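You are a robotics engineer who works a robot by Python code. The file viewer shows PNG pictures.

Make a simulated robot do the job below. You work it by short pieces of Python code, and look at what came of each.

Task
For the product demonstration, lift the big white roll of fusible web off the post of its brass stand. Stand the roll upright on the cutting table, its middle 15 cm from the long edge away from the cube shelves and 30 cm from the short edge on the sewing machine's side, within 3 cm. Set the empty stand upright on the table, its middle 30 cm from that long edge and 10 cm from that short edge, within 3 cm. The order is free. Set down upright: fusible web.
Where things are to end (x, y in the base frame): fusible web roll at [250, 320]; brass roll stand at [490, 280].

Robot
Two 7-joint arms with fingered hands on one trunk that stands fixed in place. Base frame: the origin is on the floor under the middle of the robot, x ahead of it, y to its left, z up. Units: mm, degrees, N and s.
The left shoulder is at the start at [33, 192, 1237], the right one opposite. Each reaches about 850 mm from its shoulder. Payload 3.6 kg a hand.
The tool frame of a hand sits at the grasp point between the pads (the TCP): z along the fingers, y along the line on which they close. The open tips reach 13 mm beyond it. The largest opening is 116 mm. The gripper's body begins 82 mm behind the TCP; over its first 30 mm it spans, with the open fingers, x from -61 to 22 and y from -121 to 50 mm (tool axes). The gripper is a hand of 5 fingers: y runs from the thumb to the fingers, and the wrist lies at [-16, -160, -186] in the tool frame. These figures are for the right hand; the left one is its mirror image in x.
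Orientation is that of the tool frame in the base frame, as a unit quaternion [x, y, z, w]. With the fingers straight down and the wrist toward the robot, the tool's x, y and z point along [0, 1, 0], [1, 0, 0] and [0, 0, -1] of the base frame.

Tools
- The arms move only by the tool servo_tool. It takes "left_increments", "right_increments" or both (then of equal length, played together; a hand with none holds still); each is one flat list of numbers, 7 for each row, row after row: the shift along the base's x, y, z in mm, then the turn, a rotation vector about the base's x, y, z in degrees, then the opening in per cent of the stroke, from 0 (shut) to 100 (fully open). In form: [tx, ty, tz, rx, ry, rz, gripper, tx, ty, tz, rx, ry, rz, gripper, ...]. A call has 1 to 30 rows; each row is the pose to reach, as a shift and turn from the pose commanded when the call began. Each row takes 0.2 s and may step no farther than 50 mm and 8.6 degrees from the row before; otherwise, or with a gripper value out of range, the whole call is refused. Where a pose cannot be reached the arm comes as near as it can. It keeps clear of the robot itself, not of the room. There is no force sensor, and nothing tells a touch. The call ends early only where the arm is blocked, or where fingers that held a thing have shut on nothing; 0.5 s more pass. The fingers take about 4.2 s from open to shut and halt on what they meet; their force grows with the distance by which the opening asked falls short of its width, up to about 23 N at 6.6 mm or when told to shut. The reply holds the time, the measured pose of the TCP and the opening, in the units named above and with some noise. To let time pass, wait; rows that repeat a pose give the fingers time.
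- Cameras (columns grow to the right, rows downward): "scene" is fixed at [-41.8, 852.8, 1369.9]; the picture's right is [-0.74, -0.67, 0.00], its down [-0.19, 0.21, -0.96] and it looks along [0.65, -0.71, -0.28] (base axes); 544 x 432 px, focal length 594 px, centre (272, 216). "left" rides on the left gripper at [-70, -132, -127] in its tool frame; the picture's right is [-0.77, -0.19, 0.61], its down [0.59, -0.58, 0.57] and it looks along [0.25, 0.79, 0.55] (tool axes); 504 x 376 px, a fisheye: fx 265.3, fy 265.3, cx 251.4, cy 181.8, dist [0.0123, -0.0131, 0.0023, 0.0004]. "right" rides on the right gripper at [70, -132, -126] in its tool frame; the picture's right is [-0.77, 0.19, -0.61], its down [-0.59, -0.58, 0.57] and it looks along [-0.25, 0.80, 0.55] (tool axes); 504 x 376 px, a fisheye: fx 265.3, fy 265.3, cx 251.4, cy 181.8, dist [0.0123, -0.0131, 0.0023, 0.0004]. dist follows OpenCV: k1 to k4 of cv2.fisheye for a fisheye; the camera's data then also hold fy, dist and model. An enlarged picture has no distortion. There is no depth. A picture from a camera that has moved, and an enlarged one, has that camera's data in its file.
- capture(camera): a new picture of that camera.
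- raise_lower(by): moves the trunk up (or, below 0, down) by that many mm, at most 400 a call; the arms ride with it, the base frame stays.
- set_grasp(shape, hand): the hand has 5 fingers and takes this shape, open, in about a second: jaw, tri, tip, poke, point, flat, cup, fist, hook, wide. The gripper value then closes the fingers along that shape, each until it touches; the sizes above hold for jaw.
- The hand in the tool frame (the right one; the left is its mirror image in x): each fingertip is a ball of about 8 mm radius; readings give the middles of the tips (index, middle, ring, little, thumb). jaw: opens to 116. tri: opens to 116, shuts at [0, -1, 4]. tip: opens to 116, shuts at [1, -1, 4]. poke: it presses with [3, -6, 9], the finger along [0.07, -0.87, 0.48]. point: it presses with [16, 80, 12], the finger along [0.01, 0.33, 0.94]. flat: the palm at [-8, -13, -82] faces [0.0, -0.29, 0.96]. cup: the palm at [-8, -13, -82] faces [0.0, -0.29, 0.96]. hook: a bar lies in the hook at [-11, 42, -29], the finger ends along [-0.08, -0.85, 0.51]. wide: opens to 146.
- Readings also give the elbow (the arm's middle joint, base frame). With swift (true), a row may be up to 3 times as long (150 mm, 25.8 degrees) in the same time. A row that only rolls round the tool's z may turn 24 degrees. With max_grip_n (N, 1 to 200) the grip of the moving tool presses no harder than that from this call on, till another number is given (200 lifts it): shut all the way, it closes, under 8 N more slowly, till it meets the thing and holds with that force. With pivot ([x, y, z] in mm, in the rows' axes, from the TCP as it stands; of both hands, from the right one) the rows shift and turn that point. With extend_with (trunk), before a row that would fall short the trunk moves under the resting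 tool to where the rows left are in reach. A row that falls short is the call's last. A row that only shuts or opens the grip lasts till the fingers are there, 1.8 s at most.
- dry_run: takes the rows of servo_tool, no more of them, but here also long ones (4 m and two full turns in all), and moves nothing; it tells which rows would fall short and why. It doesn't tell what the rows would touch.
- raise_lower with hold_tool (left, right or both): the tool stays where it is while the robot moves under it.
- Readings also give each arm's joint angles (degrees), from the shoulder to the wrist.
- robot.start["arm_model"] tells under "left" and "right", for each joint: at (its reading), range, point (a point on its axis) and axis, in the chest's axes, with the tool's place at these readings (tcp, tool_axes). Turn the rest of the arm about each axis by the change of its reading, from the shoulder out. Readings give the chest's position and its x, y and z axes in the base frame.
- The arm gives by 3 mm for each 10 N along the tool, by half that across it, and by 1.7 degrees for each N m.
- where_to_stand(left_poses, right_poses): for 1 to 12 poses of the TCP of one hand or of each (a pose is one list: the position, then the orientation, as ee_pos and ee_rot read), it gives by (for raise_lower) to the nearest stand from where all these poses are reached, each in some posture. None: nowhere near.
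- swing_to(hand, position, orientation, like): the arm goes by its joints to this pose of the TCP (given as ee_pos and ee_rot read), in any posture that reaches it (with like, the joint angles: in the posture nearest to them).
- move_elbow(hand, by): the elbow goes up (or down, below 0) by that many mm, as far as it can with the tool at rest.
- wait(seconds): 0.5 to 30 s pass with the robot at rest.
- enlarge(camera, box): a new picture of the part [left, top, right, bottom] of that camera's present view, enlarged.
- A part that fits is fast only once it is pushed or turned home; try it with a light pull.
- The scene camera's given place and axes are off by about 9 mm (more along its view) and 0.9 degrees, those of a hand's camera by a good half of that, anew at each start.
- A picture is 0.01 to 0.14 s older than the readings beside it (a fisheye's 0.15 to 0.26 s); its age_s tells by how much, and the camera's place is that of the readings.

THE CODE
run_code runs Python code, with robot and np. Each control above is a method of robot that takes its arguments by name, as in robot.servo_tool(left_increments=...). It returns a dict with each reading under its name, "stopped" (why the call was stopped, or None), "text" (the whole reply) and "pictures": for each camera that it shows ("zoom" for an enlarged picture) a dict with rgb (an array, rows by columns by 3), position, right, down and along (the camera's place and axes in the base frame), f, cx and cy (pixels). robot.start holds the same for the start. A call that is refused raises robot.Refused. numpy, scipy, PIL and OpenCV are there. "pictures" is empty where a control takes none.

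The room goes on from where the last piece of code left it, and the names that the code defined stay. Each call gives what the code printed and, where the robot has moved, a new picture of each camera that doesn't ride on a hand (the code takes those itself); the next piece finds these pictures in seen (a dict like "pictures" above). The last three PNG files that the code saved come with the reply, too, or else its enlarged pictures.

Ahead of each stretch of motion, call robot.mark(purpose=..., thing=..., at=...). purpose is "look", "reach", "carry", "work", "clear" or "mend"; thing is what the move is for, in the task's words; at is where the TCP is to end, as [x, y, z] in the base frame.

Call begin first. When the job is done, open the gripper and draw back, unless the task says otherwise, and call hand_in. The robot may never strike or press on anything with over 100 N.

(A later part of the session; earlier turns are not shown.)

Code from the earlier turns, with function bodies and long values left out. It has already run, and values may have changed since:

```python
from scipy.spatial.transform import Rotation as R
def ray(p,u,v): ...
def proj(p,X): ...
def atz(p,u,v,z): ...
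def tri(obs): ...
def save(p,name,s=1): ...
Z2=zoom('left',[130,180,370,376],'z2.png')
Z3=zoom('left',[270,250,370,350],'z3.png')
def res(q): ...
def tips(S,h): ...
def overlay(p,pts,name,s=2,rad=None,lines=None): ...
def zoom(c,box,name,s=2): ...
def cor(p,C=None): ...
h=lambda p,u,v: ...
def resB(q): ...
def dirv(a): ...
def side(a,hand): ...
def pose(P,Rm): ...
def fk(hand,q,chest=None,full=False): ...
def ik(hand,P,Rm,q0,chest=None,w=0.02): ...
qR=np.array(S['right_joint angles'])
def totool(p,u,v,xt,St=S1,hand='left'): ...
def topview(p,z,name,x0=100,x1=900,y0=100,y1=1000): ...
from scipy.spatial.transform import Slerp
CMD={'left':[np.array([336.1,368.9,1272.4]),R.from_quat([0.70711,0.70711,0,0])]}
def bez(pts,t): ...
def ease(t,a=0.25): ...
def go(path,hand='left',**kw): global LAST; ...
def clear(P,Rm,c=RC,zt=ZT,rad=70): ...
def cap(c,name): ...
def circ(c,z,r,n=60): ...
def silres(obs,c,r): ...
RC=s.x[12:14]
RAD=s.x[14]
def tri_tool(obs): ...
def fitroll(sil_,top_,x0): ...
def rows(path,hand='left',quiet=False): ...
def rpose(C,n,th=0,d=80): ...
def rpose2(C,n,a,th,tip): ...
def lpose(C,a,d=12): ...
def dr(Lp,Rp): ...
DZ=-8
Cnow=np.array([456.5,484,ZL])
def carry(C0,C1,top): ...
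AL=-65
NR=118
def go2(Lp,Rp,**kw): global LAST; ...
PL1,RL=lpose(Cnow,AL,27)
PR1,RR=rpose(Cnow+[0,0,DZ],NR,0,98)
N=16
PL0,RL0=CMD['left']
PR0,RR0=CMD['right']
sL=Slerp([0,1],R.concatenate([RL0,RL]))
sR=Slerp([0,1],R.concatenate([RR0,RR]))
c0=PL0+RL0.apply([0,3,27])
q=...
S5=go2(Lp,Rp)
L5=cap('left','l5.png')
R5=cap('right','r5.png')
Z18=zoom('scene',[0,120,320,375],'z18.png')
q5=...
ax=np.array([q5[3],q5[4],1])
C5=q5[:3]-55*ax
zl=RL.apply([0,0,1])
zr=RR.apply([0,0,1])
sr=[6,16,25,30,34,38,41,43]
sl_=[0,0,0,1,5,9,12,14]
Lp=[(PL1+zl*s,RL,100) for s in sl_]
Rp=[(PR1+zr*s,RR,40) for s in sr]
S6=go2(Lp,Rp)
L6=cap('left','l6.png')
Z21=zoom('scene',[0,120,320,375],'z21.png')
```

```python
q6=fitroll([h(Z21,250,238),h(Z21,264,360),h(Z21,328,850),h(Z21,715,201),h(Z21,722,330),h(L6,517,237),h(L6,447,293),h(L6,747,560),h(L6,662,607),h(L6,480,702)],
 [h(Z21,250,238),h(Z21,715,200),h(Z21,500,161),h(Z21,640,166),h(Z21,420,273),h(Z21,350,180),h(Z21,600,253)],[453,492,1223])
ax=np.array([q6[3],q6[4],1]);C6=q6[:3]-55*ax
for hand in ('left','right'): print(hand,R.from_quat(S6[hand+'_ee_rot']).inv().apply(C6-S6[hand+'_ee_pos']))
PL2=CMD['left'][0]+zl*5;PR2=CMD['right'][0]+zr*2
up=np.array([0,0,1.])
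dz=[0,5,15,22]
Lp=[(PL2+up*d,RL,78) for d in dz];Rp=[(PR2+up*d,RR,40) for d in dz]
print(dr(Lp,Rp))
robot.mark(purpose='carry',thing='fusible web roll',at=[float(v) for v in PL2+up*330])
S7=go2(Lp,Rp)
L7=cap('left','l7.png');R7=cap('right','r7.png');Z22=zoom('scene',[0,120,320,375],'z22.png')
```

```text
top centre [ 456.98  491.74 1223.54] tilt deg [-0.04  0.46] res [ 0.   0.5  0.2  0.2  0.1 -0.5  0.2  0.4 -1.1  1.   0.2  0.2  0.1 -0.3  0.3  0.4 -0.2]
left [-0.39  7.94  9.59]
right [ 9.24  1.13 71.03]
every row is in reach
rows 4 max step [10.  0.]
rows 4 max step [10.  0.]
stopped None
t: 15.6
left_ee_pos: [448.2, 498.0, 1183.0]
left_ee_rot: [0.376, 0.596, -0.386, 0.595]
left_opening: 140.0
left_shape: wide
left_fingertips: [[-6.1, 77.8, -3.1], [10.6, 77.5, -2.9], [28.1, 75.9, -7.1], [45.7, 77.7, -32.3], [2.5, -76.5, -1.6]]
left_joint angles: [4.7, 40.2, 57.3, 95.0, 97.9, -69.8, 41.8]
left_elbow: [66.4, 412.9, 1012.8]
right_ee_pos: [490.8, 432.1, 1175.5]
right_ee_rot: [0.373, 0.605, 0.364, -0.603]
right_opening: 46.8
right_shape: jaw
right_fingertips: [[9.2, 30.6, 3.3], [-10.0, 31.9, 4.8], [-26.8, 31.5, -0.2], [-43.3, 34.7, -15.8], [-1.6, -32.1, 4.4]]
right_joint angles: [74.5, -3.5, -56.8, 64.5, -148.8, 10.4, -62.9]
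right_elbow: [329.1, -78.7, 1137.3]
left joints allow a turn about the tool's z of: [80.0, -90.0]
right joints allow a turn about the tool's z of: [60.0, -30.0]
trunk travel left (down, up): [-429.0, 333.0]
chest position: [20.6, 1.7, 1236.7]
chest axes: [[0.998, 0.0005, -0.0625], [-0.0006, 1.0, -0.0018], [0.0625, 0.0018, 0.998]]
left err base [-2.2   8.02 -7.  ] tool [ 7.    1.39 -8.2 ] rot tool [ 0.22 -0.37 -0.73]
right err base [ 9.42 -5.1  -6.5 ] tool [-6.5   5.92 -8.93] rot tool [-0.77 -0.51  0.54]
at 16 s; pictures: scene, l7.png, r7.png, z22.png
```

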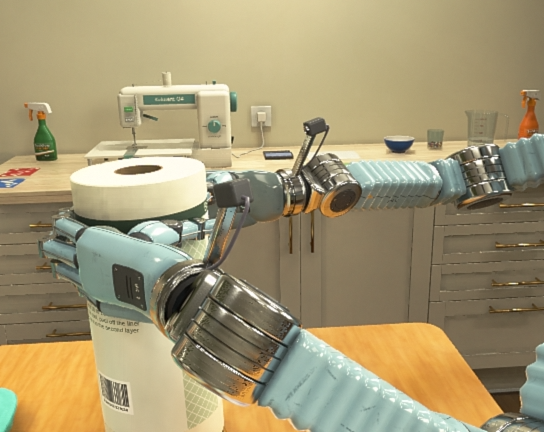

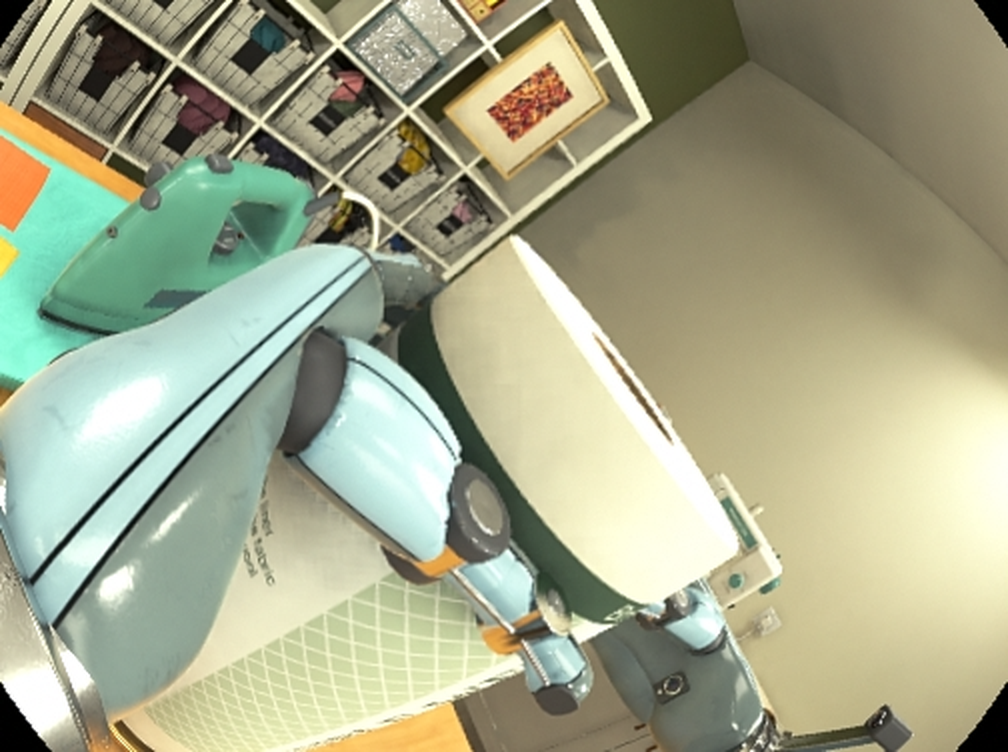

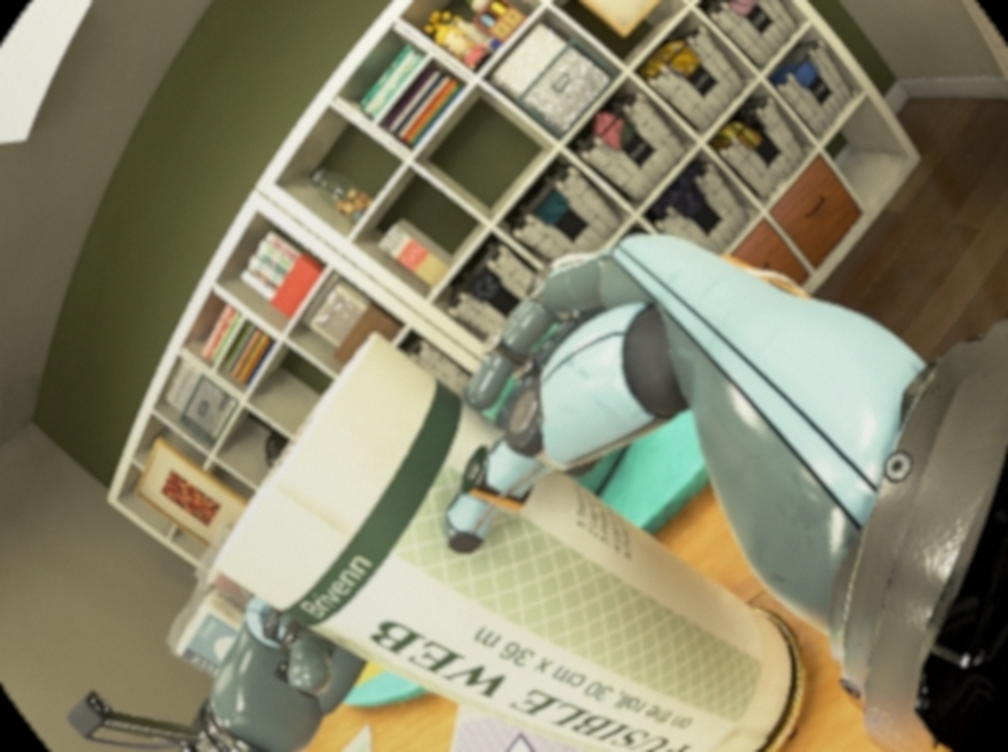

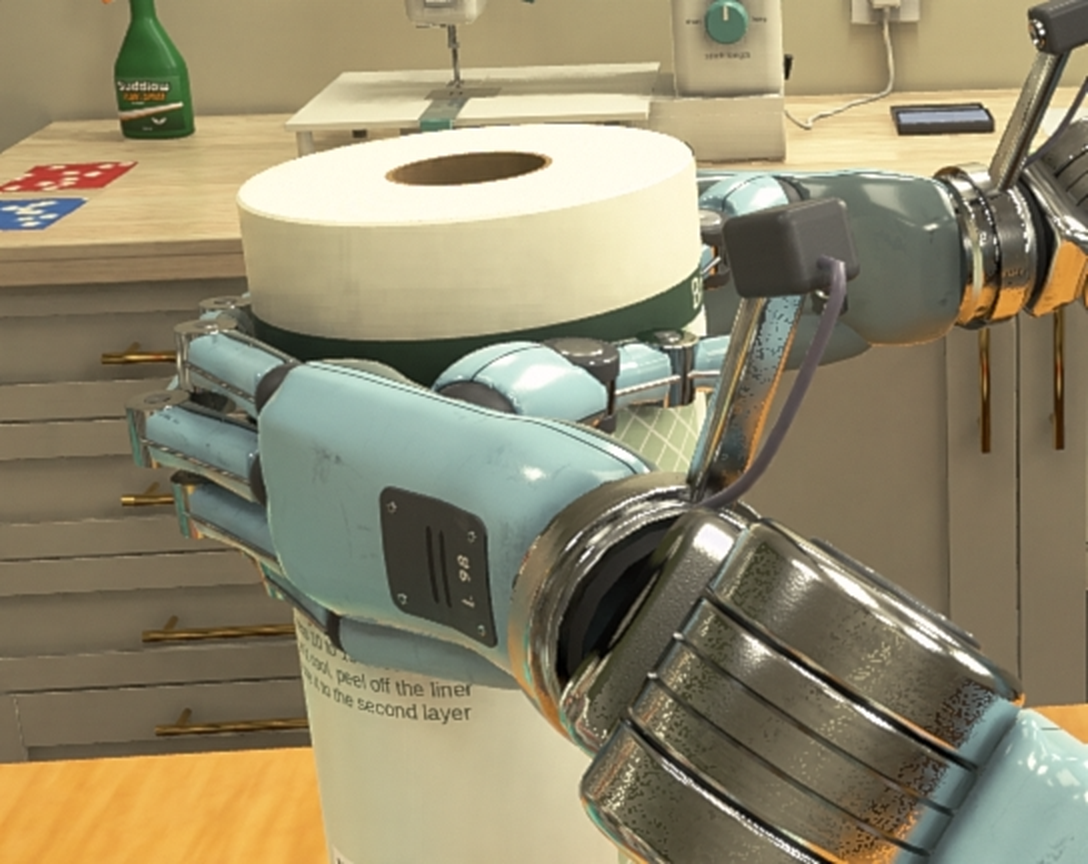

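```python
q7=fitroll([h(Z22,238,200),h(Z22,252,312),h(Z22,326,850),h(Z22,695,155),h(Z22,703,280),h(L7,508,238),h(L7,438,294),h(L7,737,561),h(L7,652,607),h(L7,465,698)],
 [h(Z22,238,199),h(Z22,695,155),h(Z22,560,125),h(Z22,640,131),h(Z22,380,226),h(Z22,330,147),h(Z22,600,202)],[458,496,1236])
ax=np.array([q7[3],q7[4],1]);print('bottom',q7[:3]-300*ax)
for hand in ('left','right'):
    print(hand,R.from_quat(S6[hand+'_ee_rot']).inv().apply(q6[:3]-S6[hand+'_ee_pos']),R.from_quat(S7[hand+'_ee_rot']).inv().apply(q7[:3]-S7[hand+'_ee_pos']))
Z23=zoom('right',[320,280,420,376],'z23.png');Z24=zoom('right',[180,160,310,290],'z24.png');Z25=zoom('left',[200,220,350,370],'z25.png')
```

```text
top centre [ 461.7   494.42 1236.1 ] tilt deg [0.74 0.59] res [-2.6 -2.1 -1.8 -0.  -0.3  0.9  1.5 -0.8 -2.4 -2.2 -1.7 -0.  -0.3 -0.3  0.2 -0.3  0.1]
bottom [457.81 491.34 936.1 ]
left [-55.39   8.15   9.42] [-53.17  10.08   9.25]
right [64.24  1.49 71.27] [61.24  2.06 68.18]
at 16 s; pictures: z23.png, z24.png, z25.png
```

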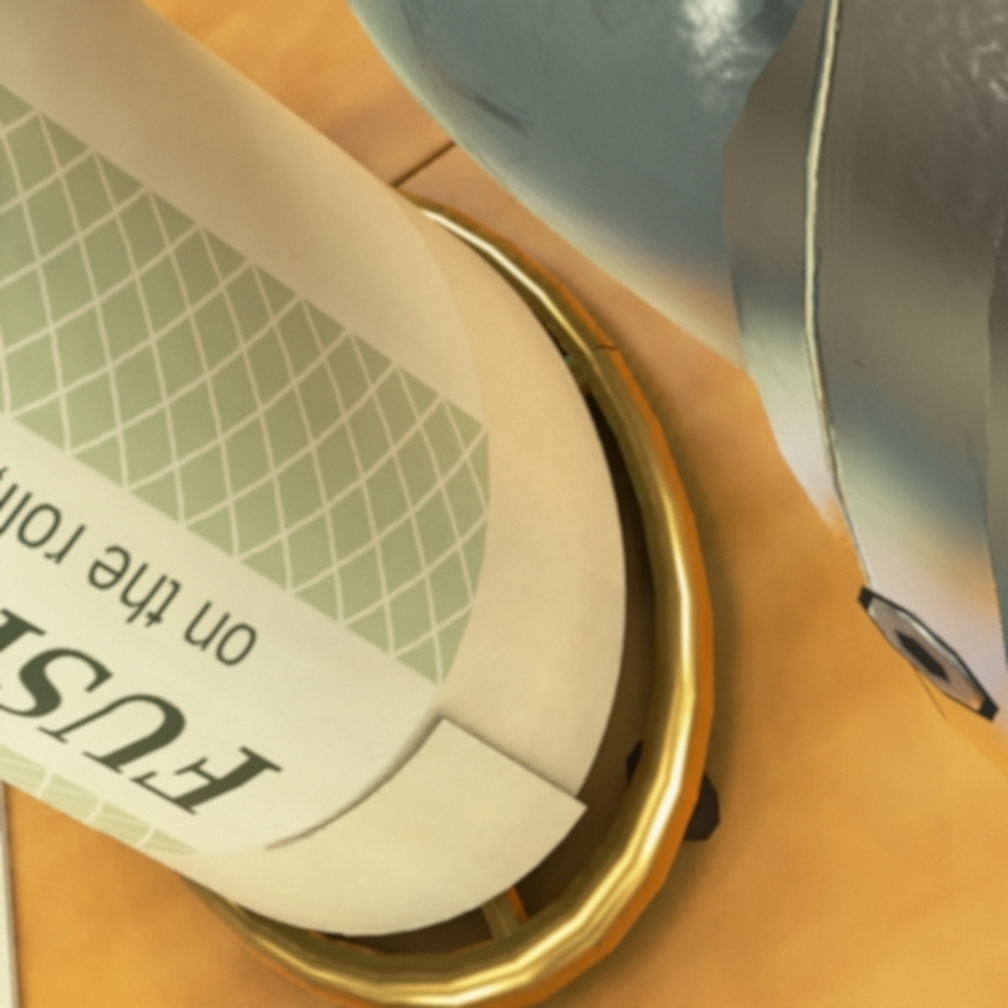

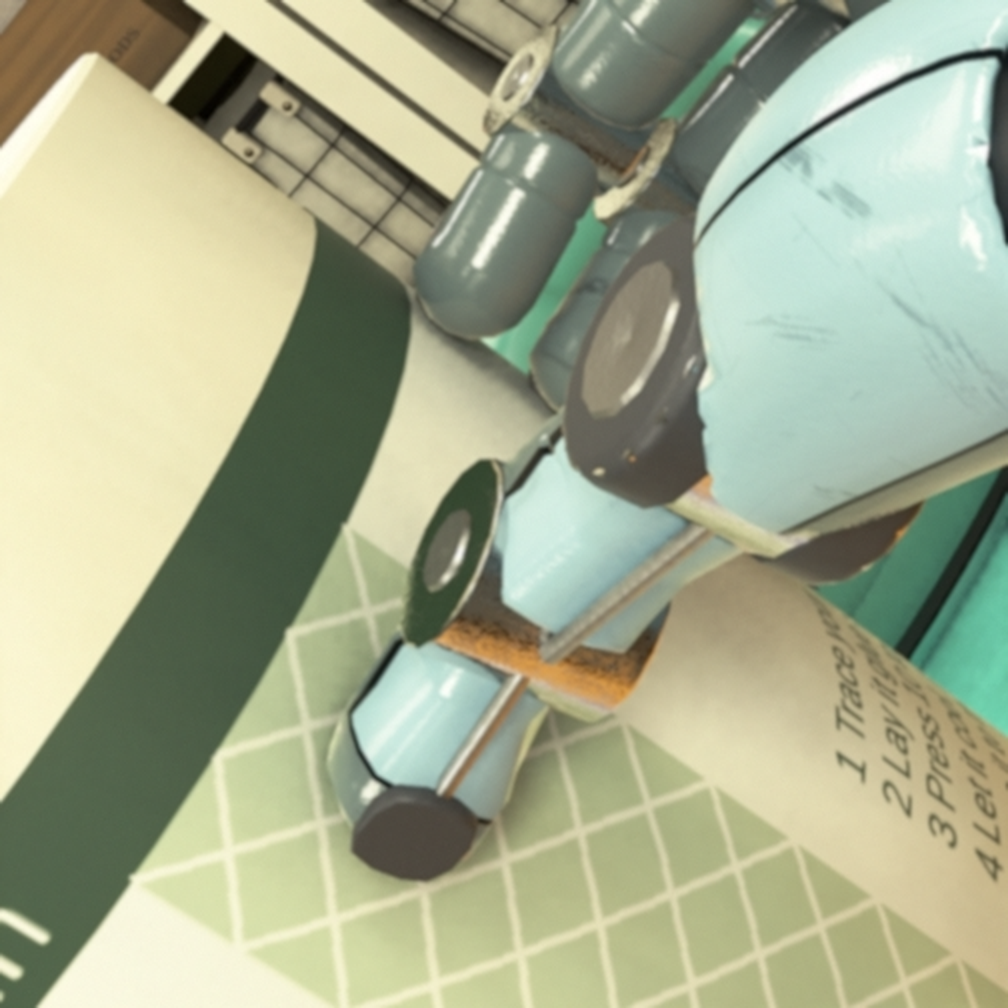

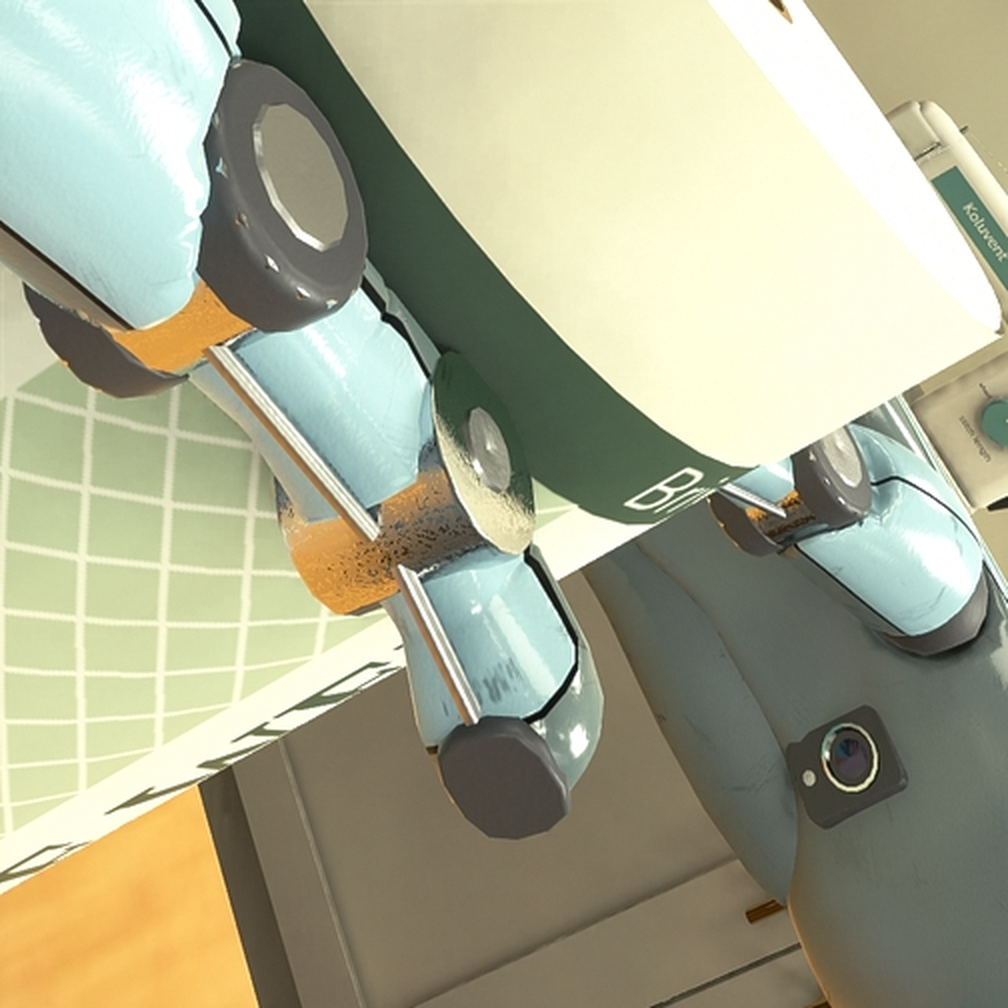

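```python
PLa=CMD['left'][0].copy();PRa=CMD['right'][0].copy()
N=7;Lp=[];Rp=[]
for i in range(1,N+1):
    k=min(1,i/2);d=np.array([-6,-1,0])*min(1,i/3)+up*130*ease(i/N,.35)
    Lp.append((PLa+d+zl*2.5*k,RL,78));Rp.append((PRa+d+zr*2.5*k,RR,40))
t=dr(Lp+[(Lp[-1][0]+up*190,RL,78)],Rp+[(Rp[-1][0]+up*190,RR,40)]);print(t)
assert t.startswith('every row')
S8=go2(Lp,Rp)
L8=cap('left','l8.png');R8=cap('right','r8.png');Z26=zoom('right',[180,160,310,290],'z26.png')
```

```text
every row is in reach
rows 7 max step [28.6  0. ]
rows 7 max step [28.6  0. ]
stopped None
t: 17.4
left_ee_pos: [443.7, 496.7, 1314.7]
left_ee_rot: [0.373, 0.598, -0.386, 0.596]
left_opening: 140.6
left_shape: wide
left_fingertips: [[-6.8, 77.4, -3.9], [10.8, 77.9, -4.5], [27.2, 78.3, -7.0], [45.7, 77.7, -32.3], [2.0, -75.3, -2.2]]
left_joint angles: [8.4, 55.9, 59.2, 96.2, 97.6, -70.5, 59.7]
left_elbow: [78.9, 461.7, 1081.0]
right_ee_pos: [486.9, 431.8, 1306.0]
right_ee_rot: [0.371, 0.605, 0.366, -0.603]
right_opening: 46.2
right_shape: jaw
right_fingertips: [[9.2, 30.9, 4.9], [-10.2, 31.2, 4.4], [-26.8, 31.5, -0.2], [-43.3, 34.7, -15.8], [0.3, -31.8, 5.1]]
right_joint angles: [91.2, 2.5, -55.5, 68.7, -140.8, 18.5, -53.9]
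right_elbow: [352.8, -79.6, 1227.0]
left joints allow a turn about the tool's z of: [90.0, -60.0]
right joints allow a turn about the tool's z of: [50.0, -40.0]
trunk travel left (down, up): [-429.0, 333.0]
chest position: [20.5, 1.6, 1236.4]
chest axes: [[0.998, -0.0001, -0.0626], [0.0, 1.0, -0.0017], [0.0626, 0.0017, 0.998]]
left err base [-1.76  9.98 -5.3 ] tool [ 5.3   2.63 -9.79] rot tool [-0.11 -0.43 -0.98]
right err base [12.69 -6.61 -6.  ] tool [ -6.    8.1 -11.8] rot tool [-0.77 -0.35  0.26]
at 17 s; pictures: scene, l8.png, r8.png, z26.png
```

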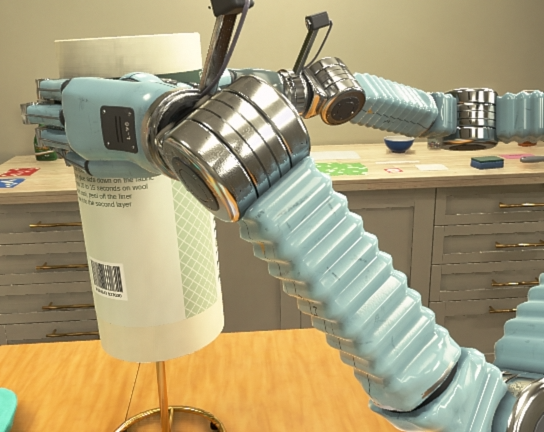

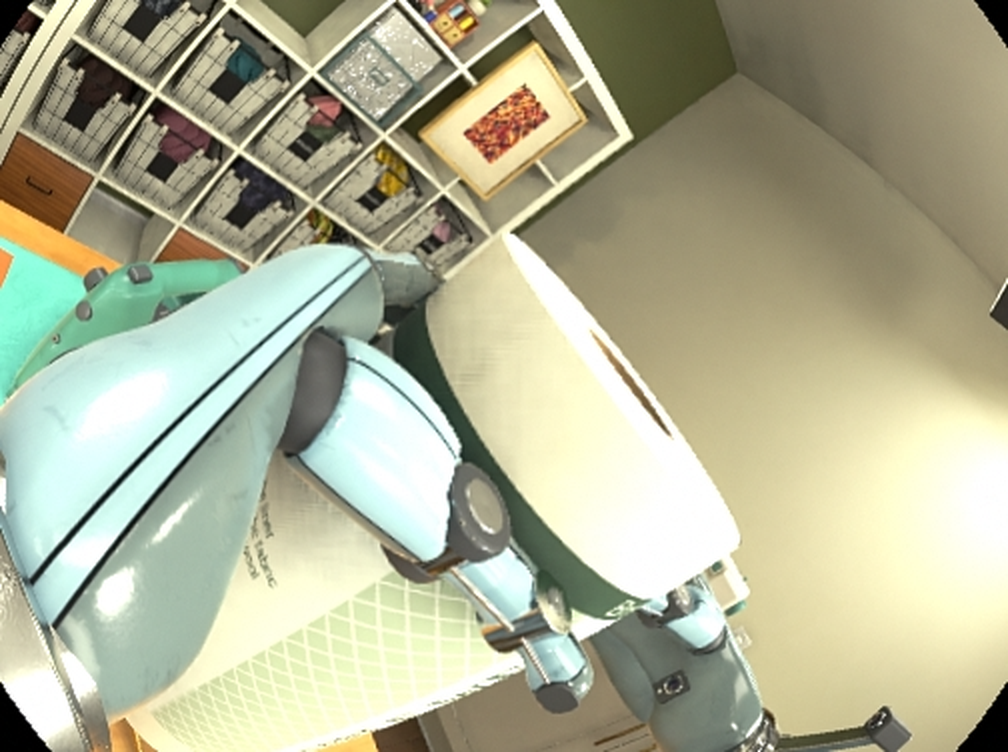

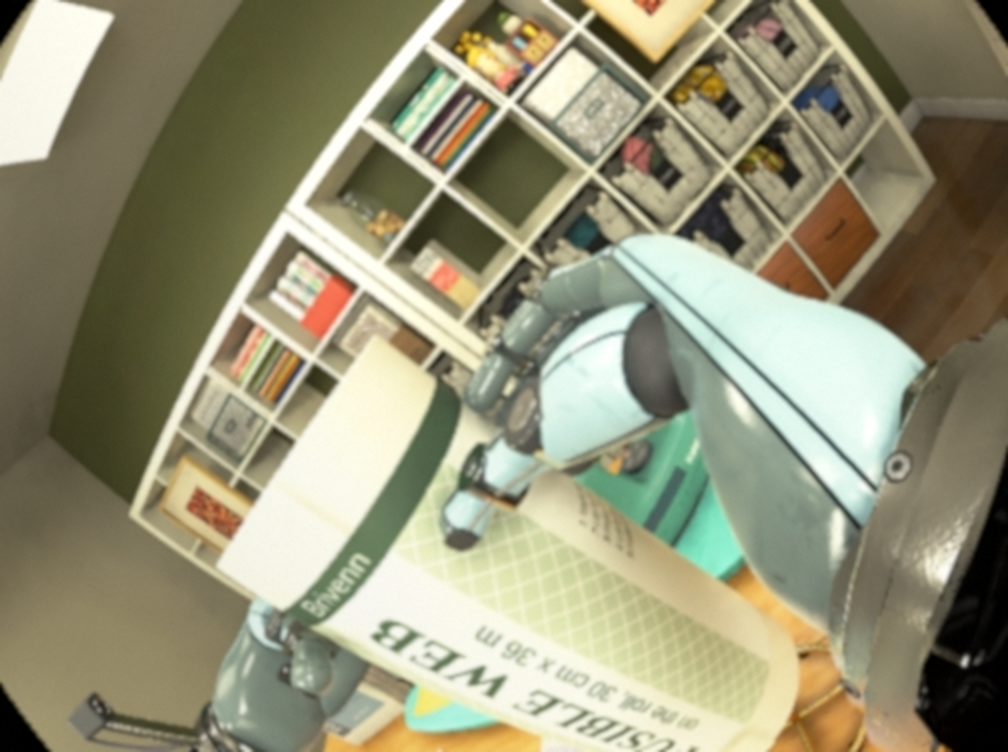

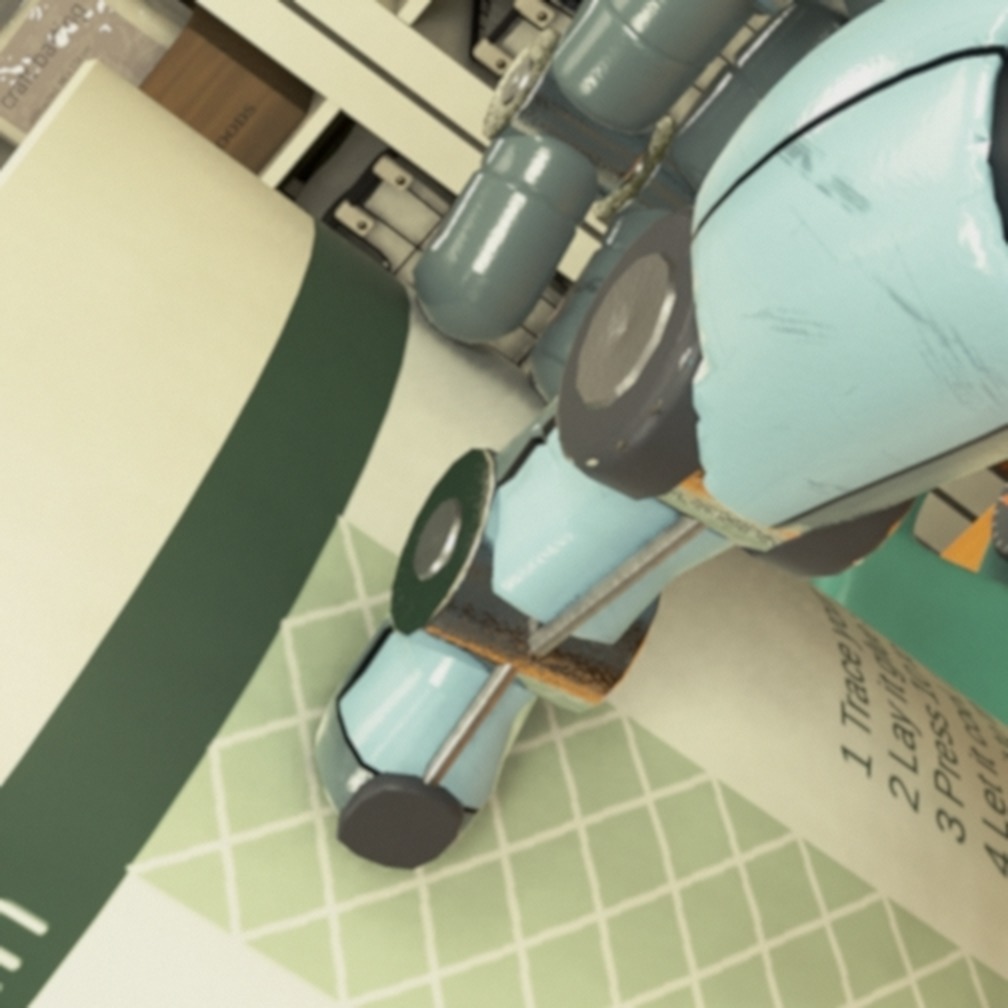

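```python
Z27=zoom('scene',[60,280,250,432],'z27.png')
p=seen['scene'];p['cam']='scene';SC8=p
qb=fitroll([(p,55,42),(p,83,240),(p,98,335),(p,199,34),(p,219,260),(p,224,320)],[(p,99,340),(p,120,359),(p,150,362),(p,185,355),(p,210,342),(p,224,323)],[455,494,1067])
qt=fitroll([(p,55,42),(p,83,240),(p,98,335),(p,199,34),(p,219,260),(p,224,320)],[(p,55,41),(p,199,33),(p,128,37)],[455,494,1367])
PLb=CMD['left'][0].copy();PRb=CMD['right'][0].copy()
def carry2(top,end,N=20):
    a=np.array([0,0,top]);b=np.array(end,float);m=b*0.74
    return [bez([a,[m[0],m[1],top+5],[m[0],m[1],top],[m[0],m[1],b[2]+90],b+[0,0,40],b],ease(i/N)) for i in range(1,N+1)]
ds=[up*d for d in (45,90,135,180)]+carry2(180,[250-456,321-494,-155])+[np.array([250-456,321-494,-178])]
print(dr([(PLb+d,RL,78) for d in ds],[(PRb+d,RR,40) for d in ds]))
print(np.round([[np.linalg.norm(d[:2]),1067+d[2]] for d in ds]).tolist())
```

```text
top centre [ 453.56  485.89 1051.86] tilt deg [2.74 0.13] res [-0.6  0.7 -0.2 -0.2  0.4  0.2 -0.2  0.4  1.   0.1 -1.5 -0. ]
top centre [ 465.52  488.7  1366.53] tilt deg [1.94 0.73] res [-0.9  0.8  0.1 -0.7  0.3  0.3  0.1  0.7 -0.7]
every row is in reach
[[0.0, 1112.0], [0.0, 1157.0], [0.0, 1202.0], [0.0, 1247.0], [7.0, 1247.0], [25.0, 1248.0], [53.0, 1248.0], [86.0, 1246.0], [119.0, 1240.0], [147.0, 1227.0], [168.0, 1207.0], [183.0, 1181.0], [195.0, 1150.0], [206.0, 1115.0], [216.0, 1078.0], [226.0, 1042.0], [236.0, 1009.0], [246.0, 979.0], [255.0, 954.0], [263.0, 936.0], [267.0, 925.0], [269.0, 917.0], [269.0, 913.0], [269.0, 912.0], [269.0, 889.0]]
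at 17 s; pictures: scene, z27.png
```

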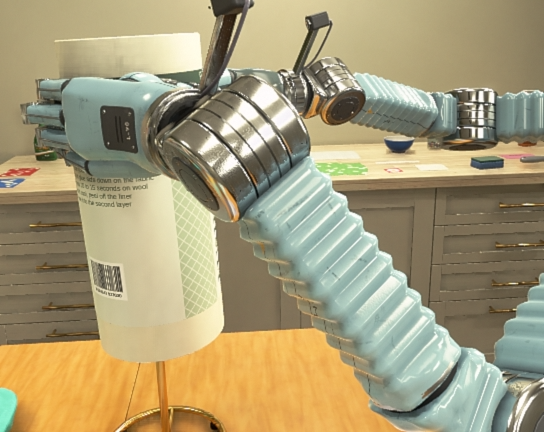

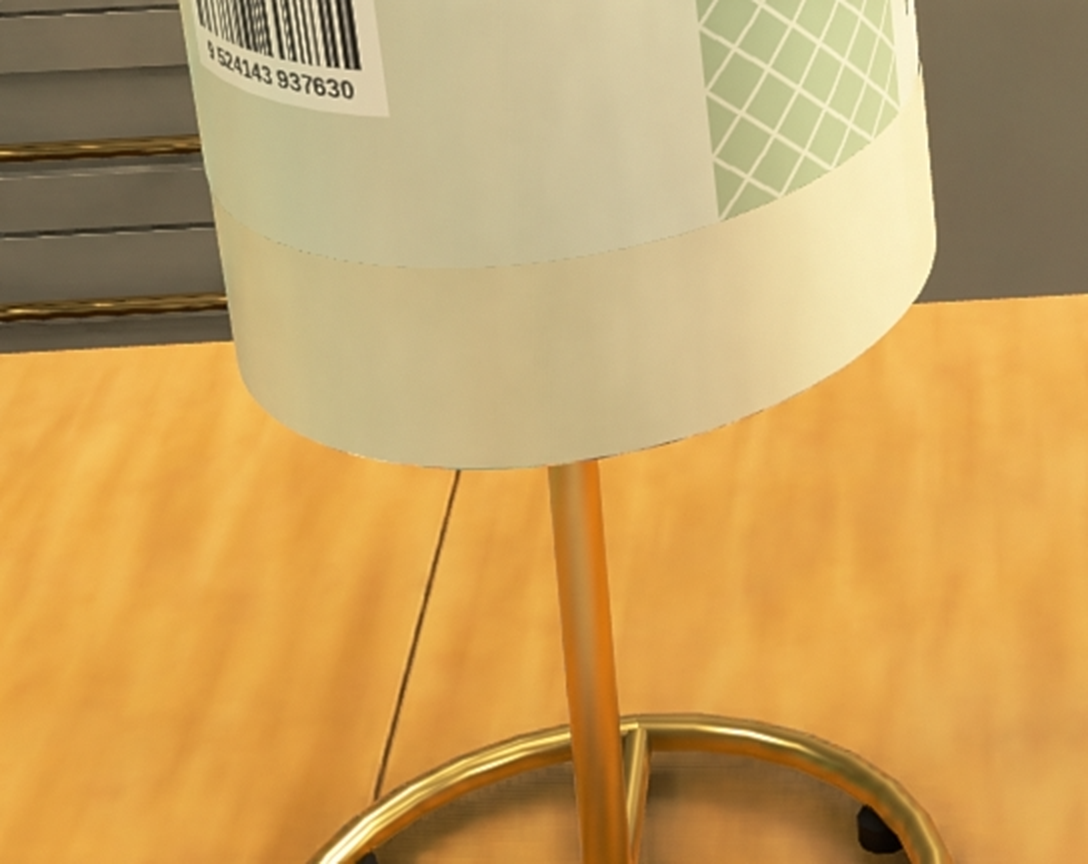

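```python
N=8
ds=[up*188*ease(i/N,.3) for i in range(1,N+1)]
Lp=[(PLb+d,RL,78) for d in ds];Rp=[(PRb+d,RR,40) for d in ds]
t=dr(Lp+[(PLb+up*200,RL,78)],Rp+[(PRb+up*200,RR,40)]);print(t)
assert t.startswith('every row')
robot.mark(purpose='carry',thing='fusible web roll',at=[float(v) for v in Lp[-1][0]])
S9=go2(Lp,Rp)
L9=cap('left','l9.png');R9=cap('right','r9.png');Z28=zoom('scene',[40,70,260,245],'z28.png')
```

```text
every row is in reach
rows 8 max step [33.6  0. ]
rows 8 max step [33.6  0. ]
stopped None
t: 19.2
left_ee_pos: [444.4, 496.4, 1504.2]
left_ee_rot: [0.376, 0.597, -0.384, 0.595]
left_opening: 140.7
left_shape: wide
left_fingertips: [[-6.8, 77.4, -3.9], [10.6, 78.2, -5.1], [27.2, 78.3, -7.0], [45.7, 77.7, -32.3], [2.0, -75.3, -2.2]]
left_joint angles: [24.3, 84.5, 49.6, 77.0, 102.8, -72.8, 69.9]
left_elbow: [104.7, 498.2, 1238.9]
right_ee_pos: [486.6, 430.1, 1496.6]
right_ee_rot: [0.371, 0.604, 0.366, -0.602]
right_opening: 46.9
right_shape: jaw
right_fingertips: [[9.2, 30.9, 4.9], [-10.2, 31.2, 4.4], [-26.8, 31.5, -0.2], [-43.3, 34.7, -15.8], [0.3, -31.8, 5.1]]
right_joint angles: [118.6, 6.2, -55.4, 49.4, -92.1, 22.1, -80.5]
right_elbow: [321.9, -58.4, 1372.5]
left joints allow a turn about the tool's z of: [90.0, -30.0]
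right joints allow a turn about the tool's z of: [10.0, -40.0]
trunk travel left (down, up): [-429.0, 333.0]
chest position: [18.9, 1.4, 1237.3]
chest axes: [[0.998, -0.0001, -0.0626], [0.0, 1.0, -0.0018], [0.0626, 0.0018, 0.998]]
left err base [-1.06  9.68 -3.8 ] tool [ 3.8   3.13 -9.22] rot tool [ 0.04 -0.21 -0.63]
right err base [12.39 -8.31 -3.4 ] tool [ -3.4    7.04 -13.16] rot tool [-0.86 -0.35  0.26]
at 19 s; pictures: scene, l9.png, r9.png, z28.png
```

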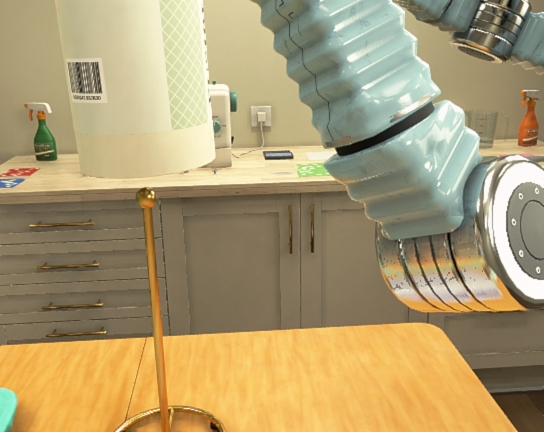

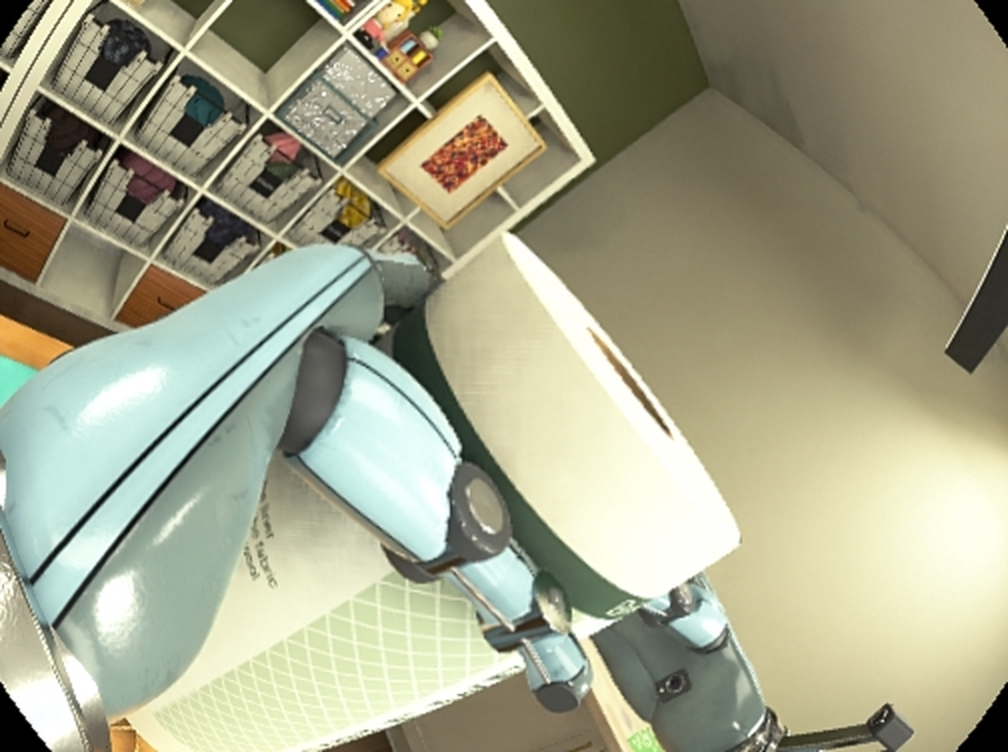

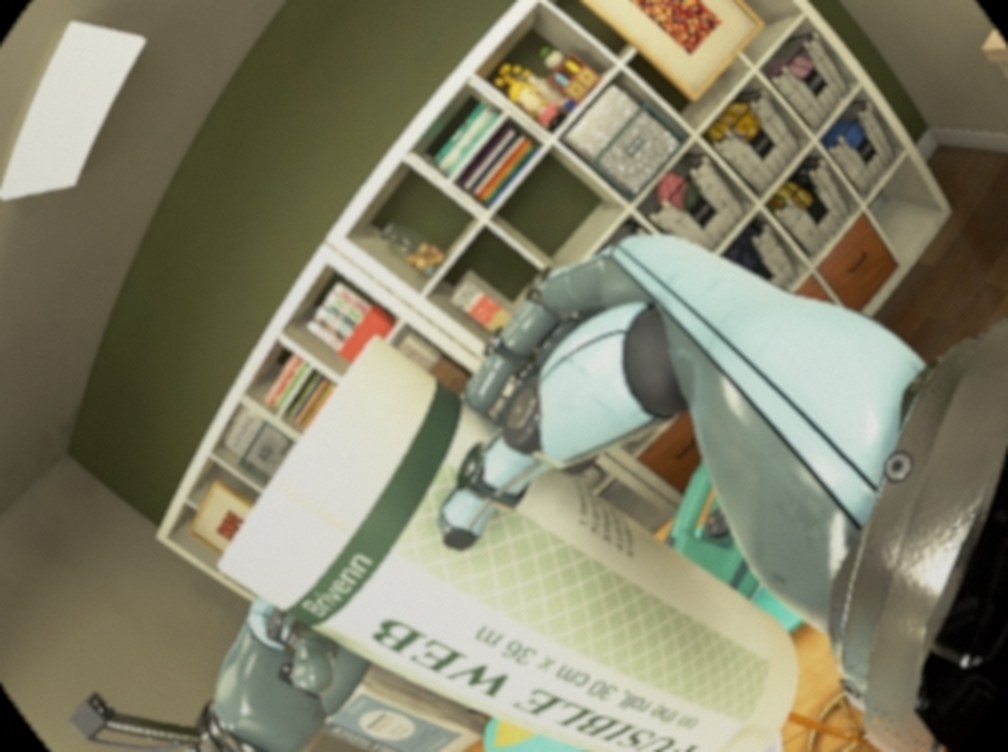

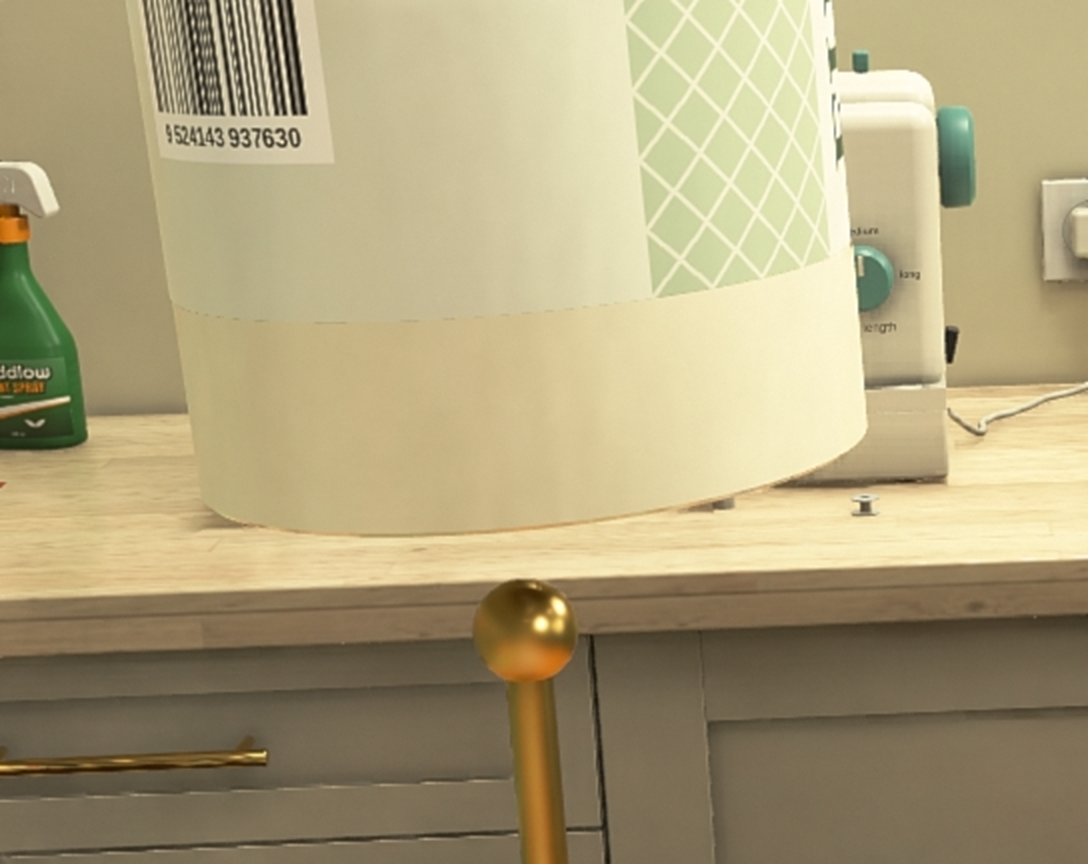

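```python
p=seen['scene'];p['cam']='scene';SC9=p
s9=[h(Z28,127,5),h(Z28,171,300),h(Z28,200,490),h(Z28,832,5),h(Z28,851,245),h(Z28,866,420),(p,56,2),h(L9,500,236),h(L9,430,292),h(L9,739,547),h(L9,655,595),h(L9,470,692)]
qb=fitroll(s9,[h(Z28,201,497),h(Z28,260,525),h(Z28,400,535),h(Z28,550,526),h(Z28,700,503),h(Z28,820,466),h(Z28,867,428)],[452,492,1247])
qt=fitroll(s9,[h(L9,505,233),h(L9,740,541)],[458,494,1555])
print(qt[2]-qb[2])
# table height from the seam's end at the short edge and from the edge line
print(tri([(cor(SC9),146,337),(cor(Z2),745/2,134/2)]))
print(tri([(cor(Z27),877/2,830/2),(cor(Z3),283,192)]))
for z in [895,900,905]:
    a=[atz(cor(P0_scene),u/2,v/2,z) for u,v in [(10,690),(460,665),(820,646)]];b=[atz(cor(Z2),u/2,v/2,z) for u,v in [(520,130),(745,134),(1000,139)]]
    c=[atz(cor(Z27),u/2,v/2,z) for u,v in [(458,472),(378,798)]];d=[atz(cor(Z2),u/2,v/2,z) for u,v in [(745,134),(671,350)]]
    print(z,np.array([X[0]-X[1] for X in a+b]),np.array([X[0]+X[1] for X in c+d]),[round(sum(atz(cor(P0_scene),u/2,v/2,z)[:2])) for u,v in [(900,683),(1005,860)]])
d=ray(cor(Z28),525/2,630/2);o=cor(Z28)['position'];tt=(RC-o[:2])@d[:2]/(d[:2]@d[:2]);print('knob',o+d*tt,'dia',103/2/Z28['f']*(d*tt)@Z28['along'],44/2/Z28['f']*(d*tt)@Z28['along'])
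```

```text
top centre [ 461.9   478.96 1243.99] tilt deg [-0.63  3.04] res [-0.8 -0.2  0.1 -0.3 -0.3 -0.1 -2.1 -0.8  1.4  0.8 -1.  -1.   0.7  0.6 -0.2 -0.5 -0.3 -0.   0.2]
top centre [ 458.38  495.8  1558.51] tilt deg [-1.12  3.45] res [-0.5  0.2  0.6 -0.1 -0.1  0.1 -1.9 -1.   1.5  0.9 -0.9 -0.9 -0.2 -0.4]
314.5178133227032
(array([692.64, 338.98, 899.76]), [np.float64(0.026403349125080616), np.float64(0.0264033491251807)])
(array([440.77, 427.06, 896.8 ]), [np.float64(1.8727075222932519), np.float64(1.872707522293209)])
895 [364.12 366.33 365.68 356.54 357.9  358.34] [1032.14 1030.43 1036.61 1033.1 ] [346, 367]
900 [350.81 353.   352.35 352.13 353.47 353.91] [1029.89 1028.21 1031.42 1027.94] [351, 372]
905 [337.5  339.66 339.02 347.72 349.04 349.48] [1027.65 1025.98 1026.23 1022.78] [356, 377]
knob [ 452.21  493.87 1208.02] dia 21.67486982536995 9.259167692391046
at 19 s; pictures: none, as the robot has not moved
```

```python
Z29=zoom('left',[50,230,380,376],'z29.png');Z30=zoom('right',[100,160,420,376],'z30.png');Z31=zoom('left',[50,300,250,376],'z31.png')
```

```text
at 19 s; pictures: z29.png, z30.png, z31.png
```

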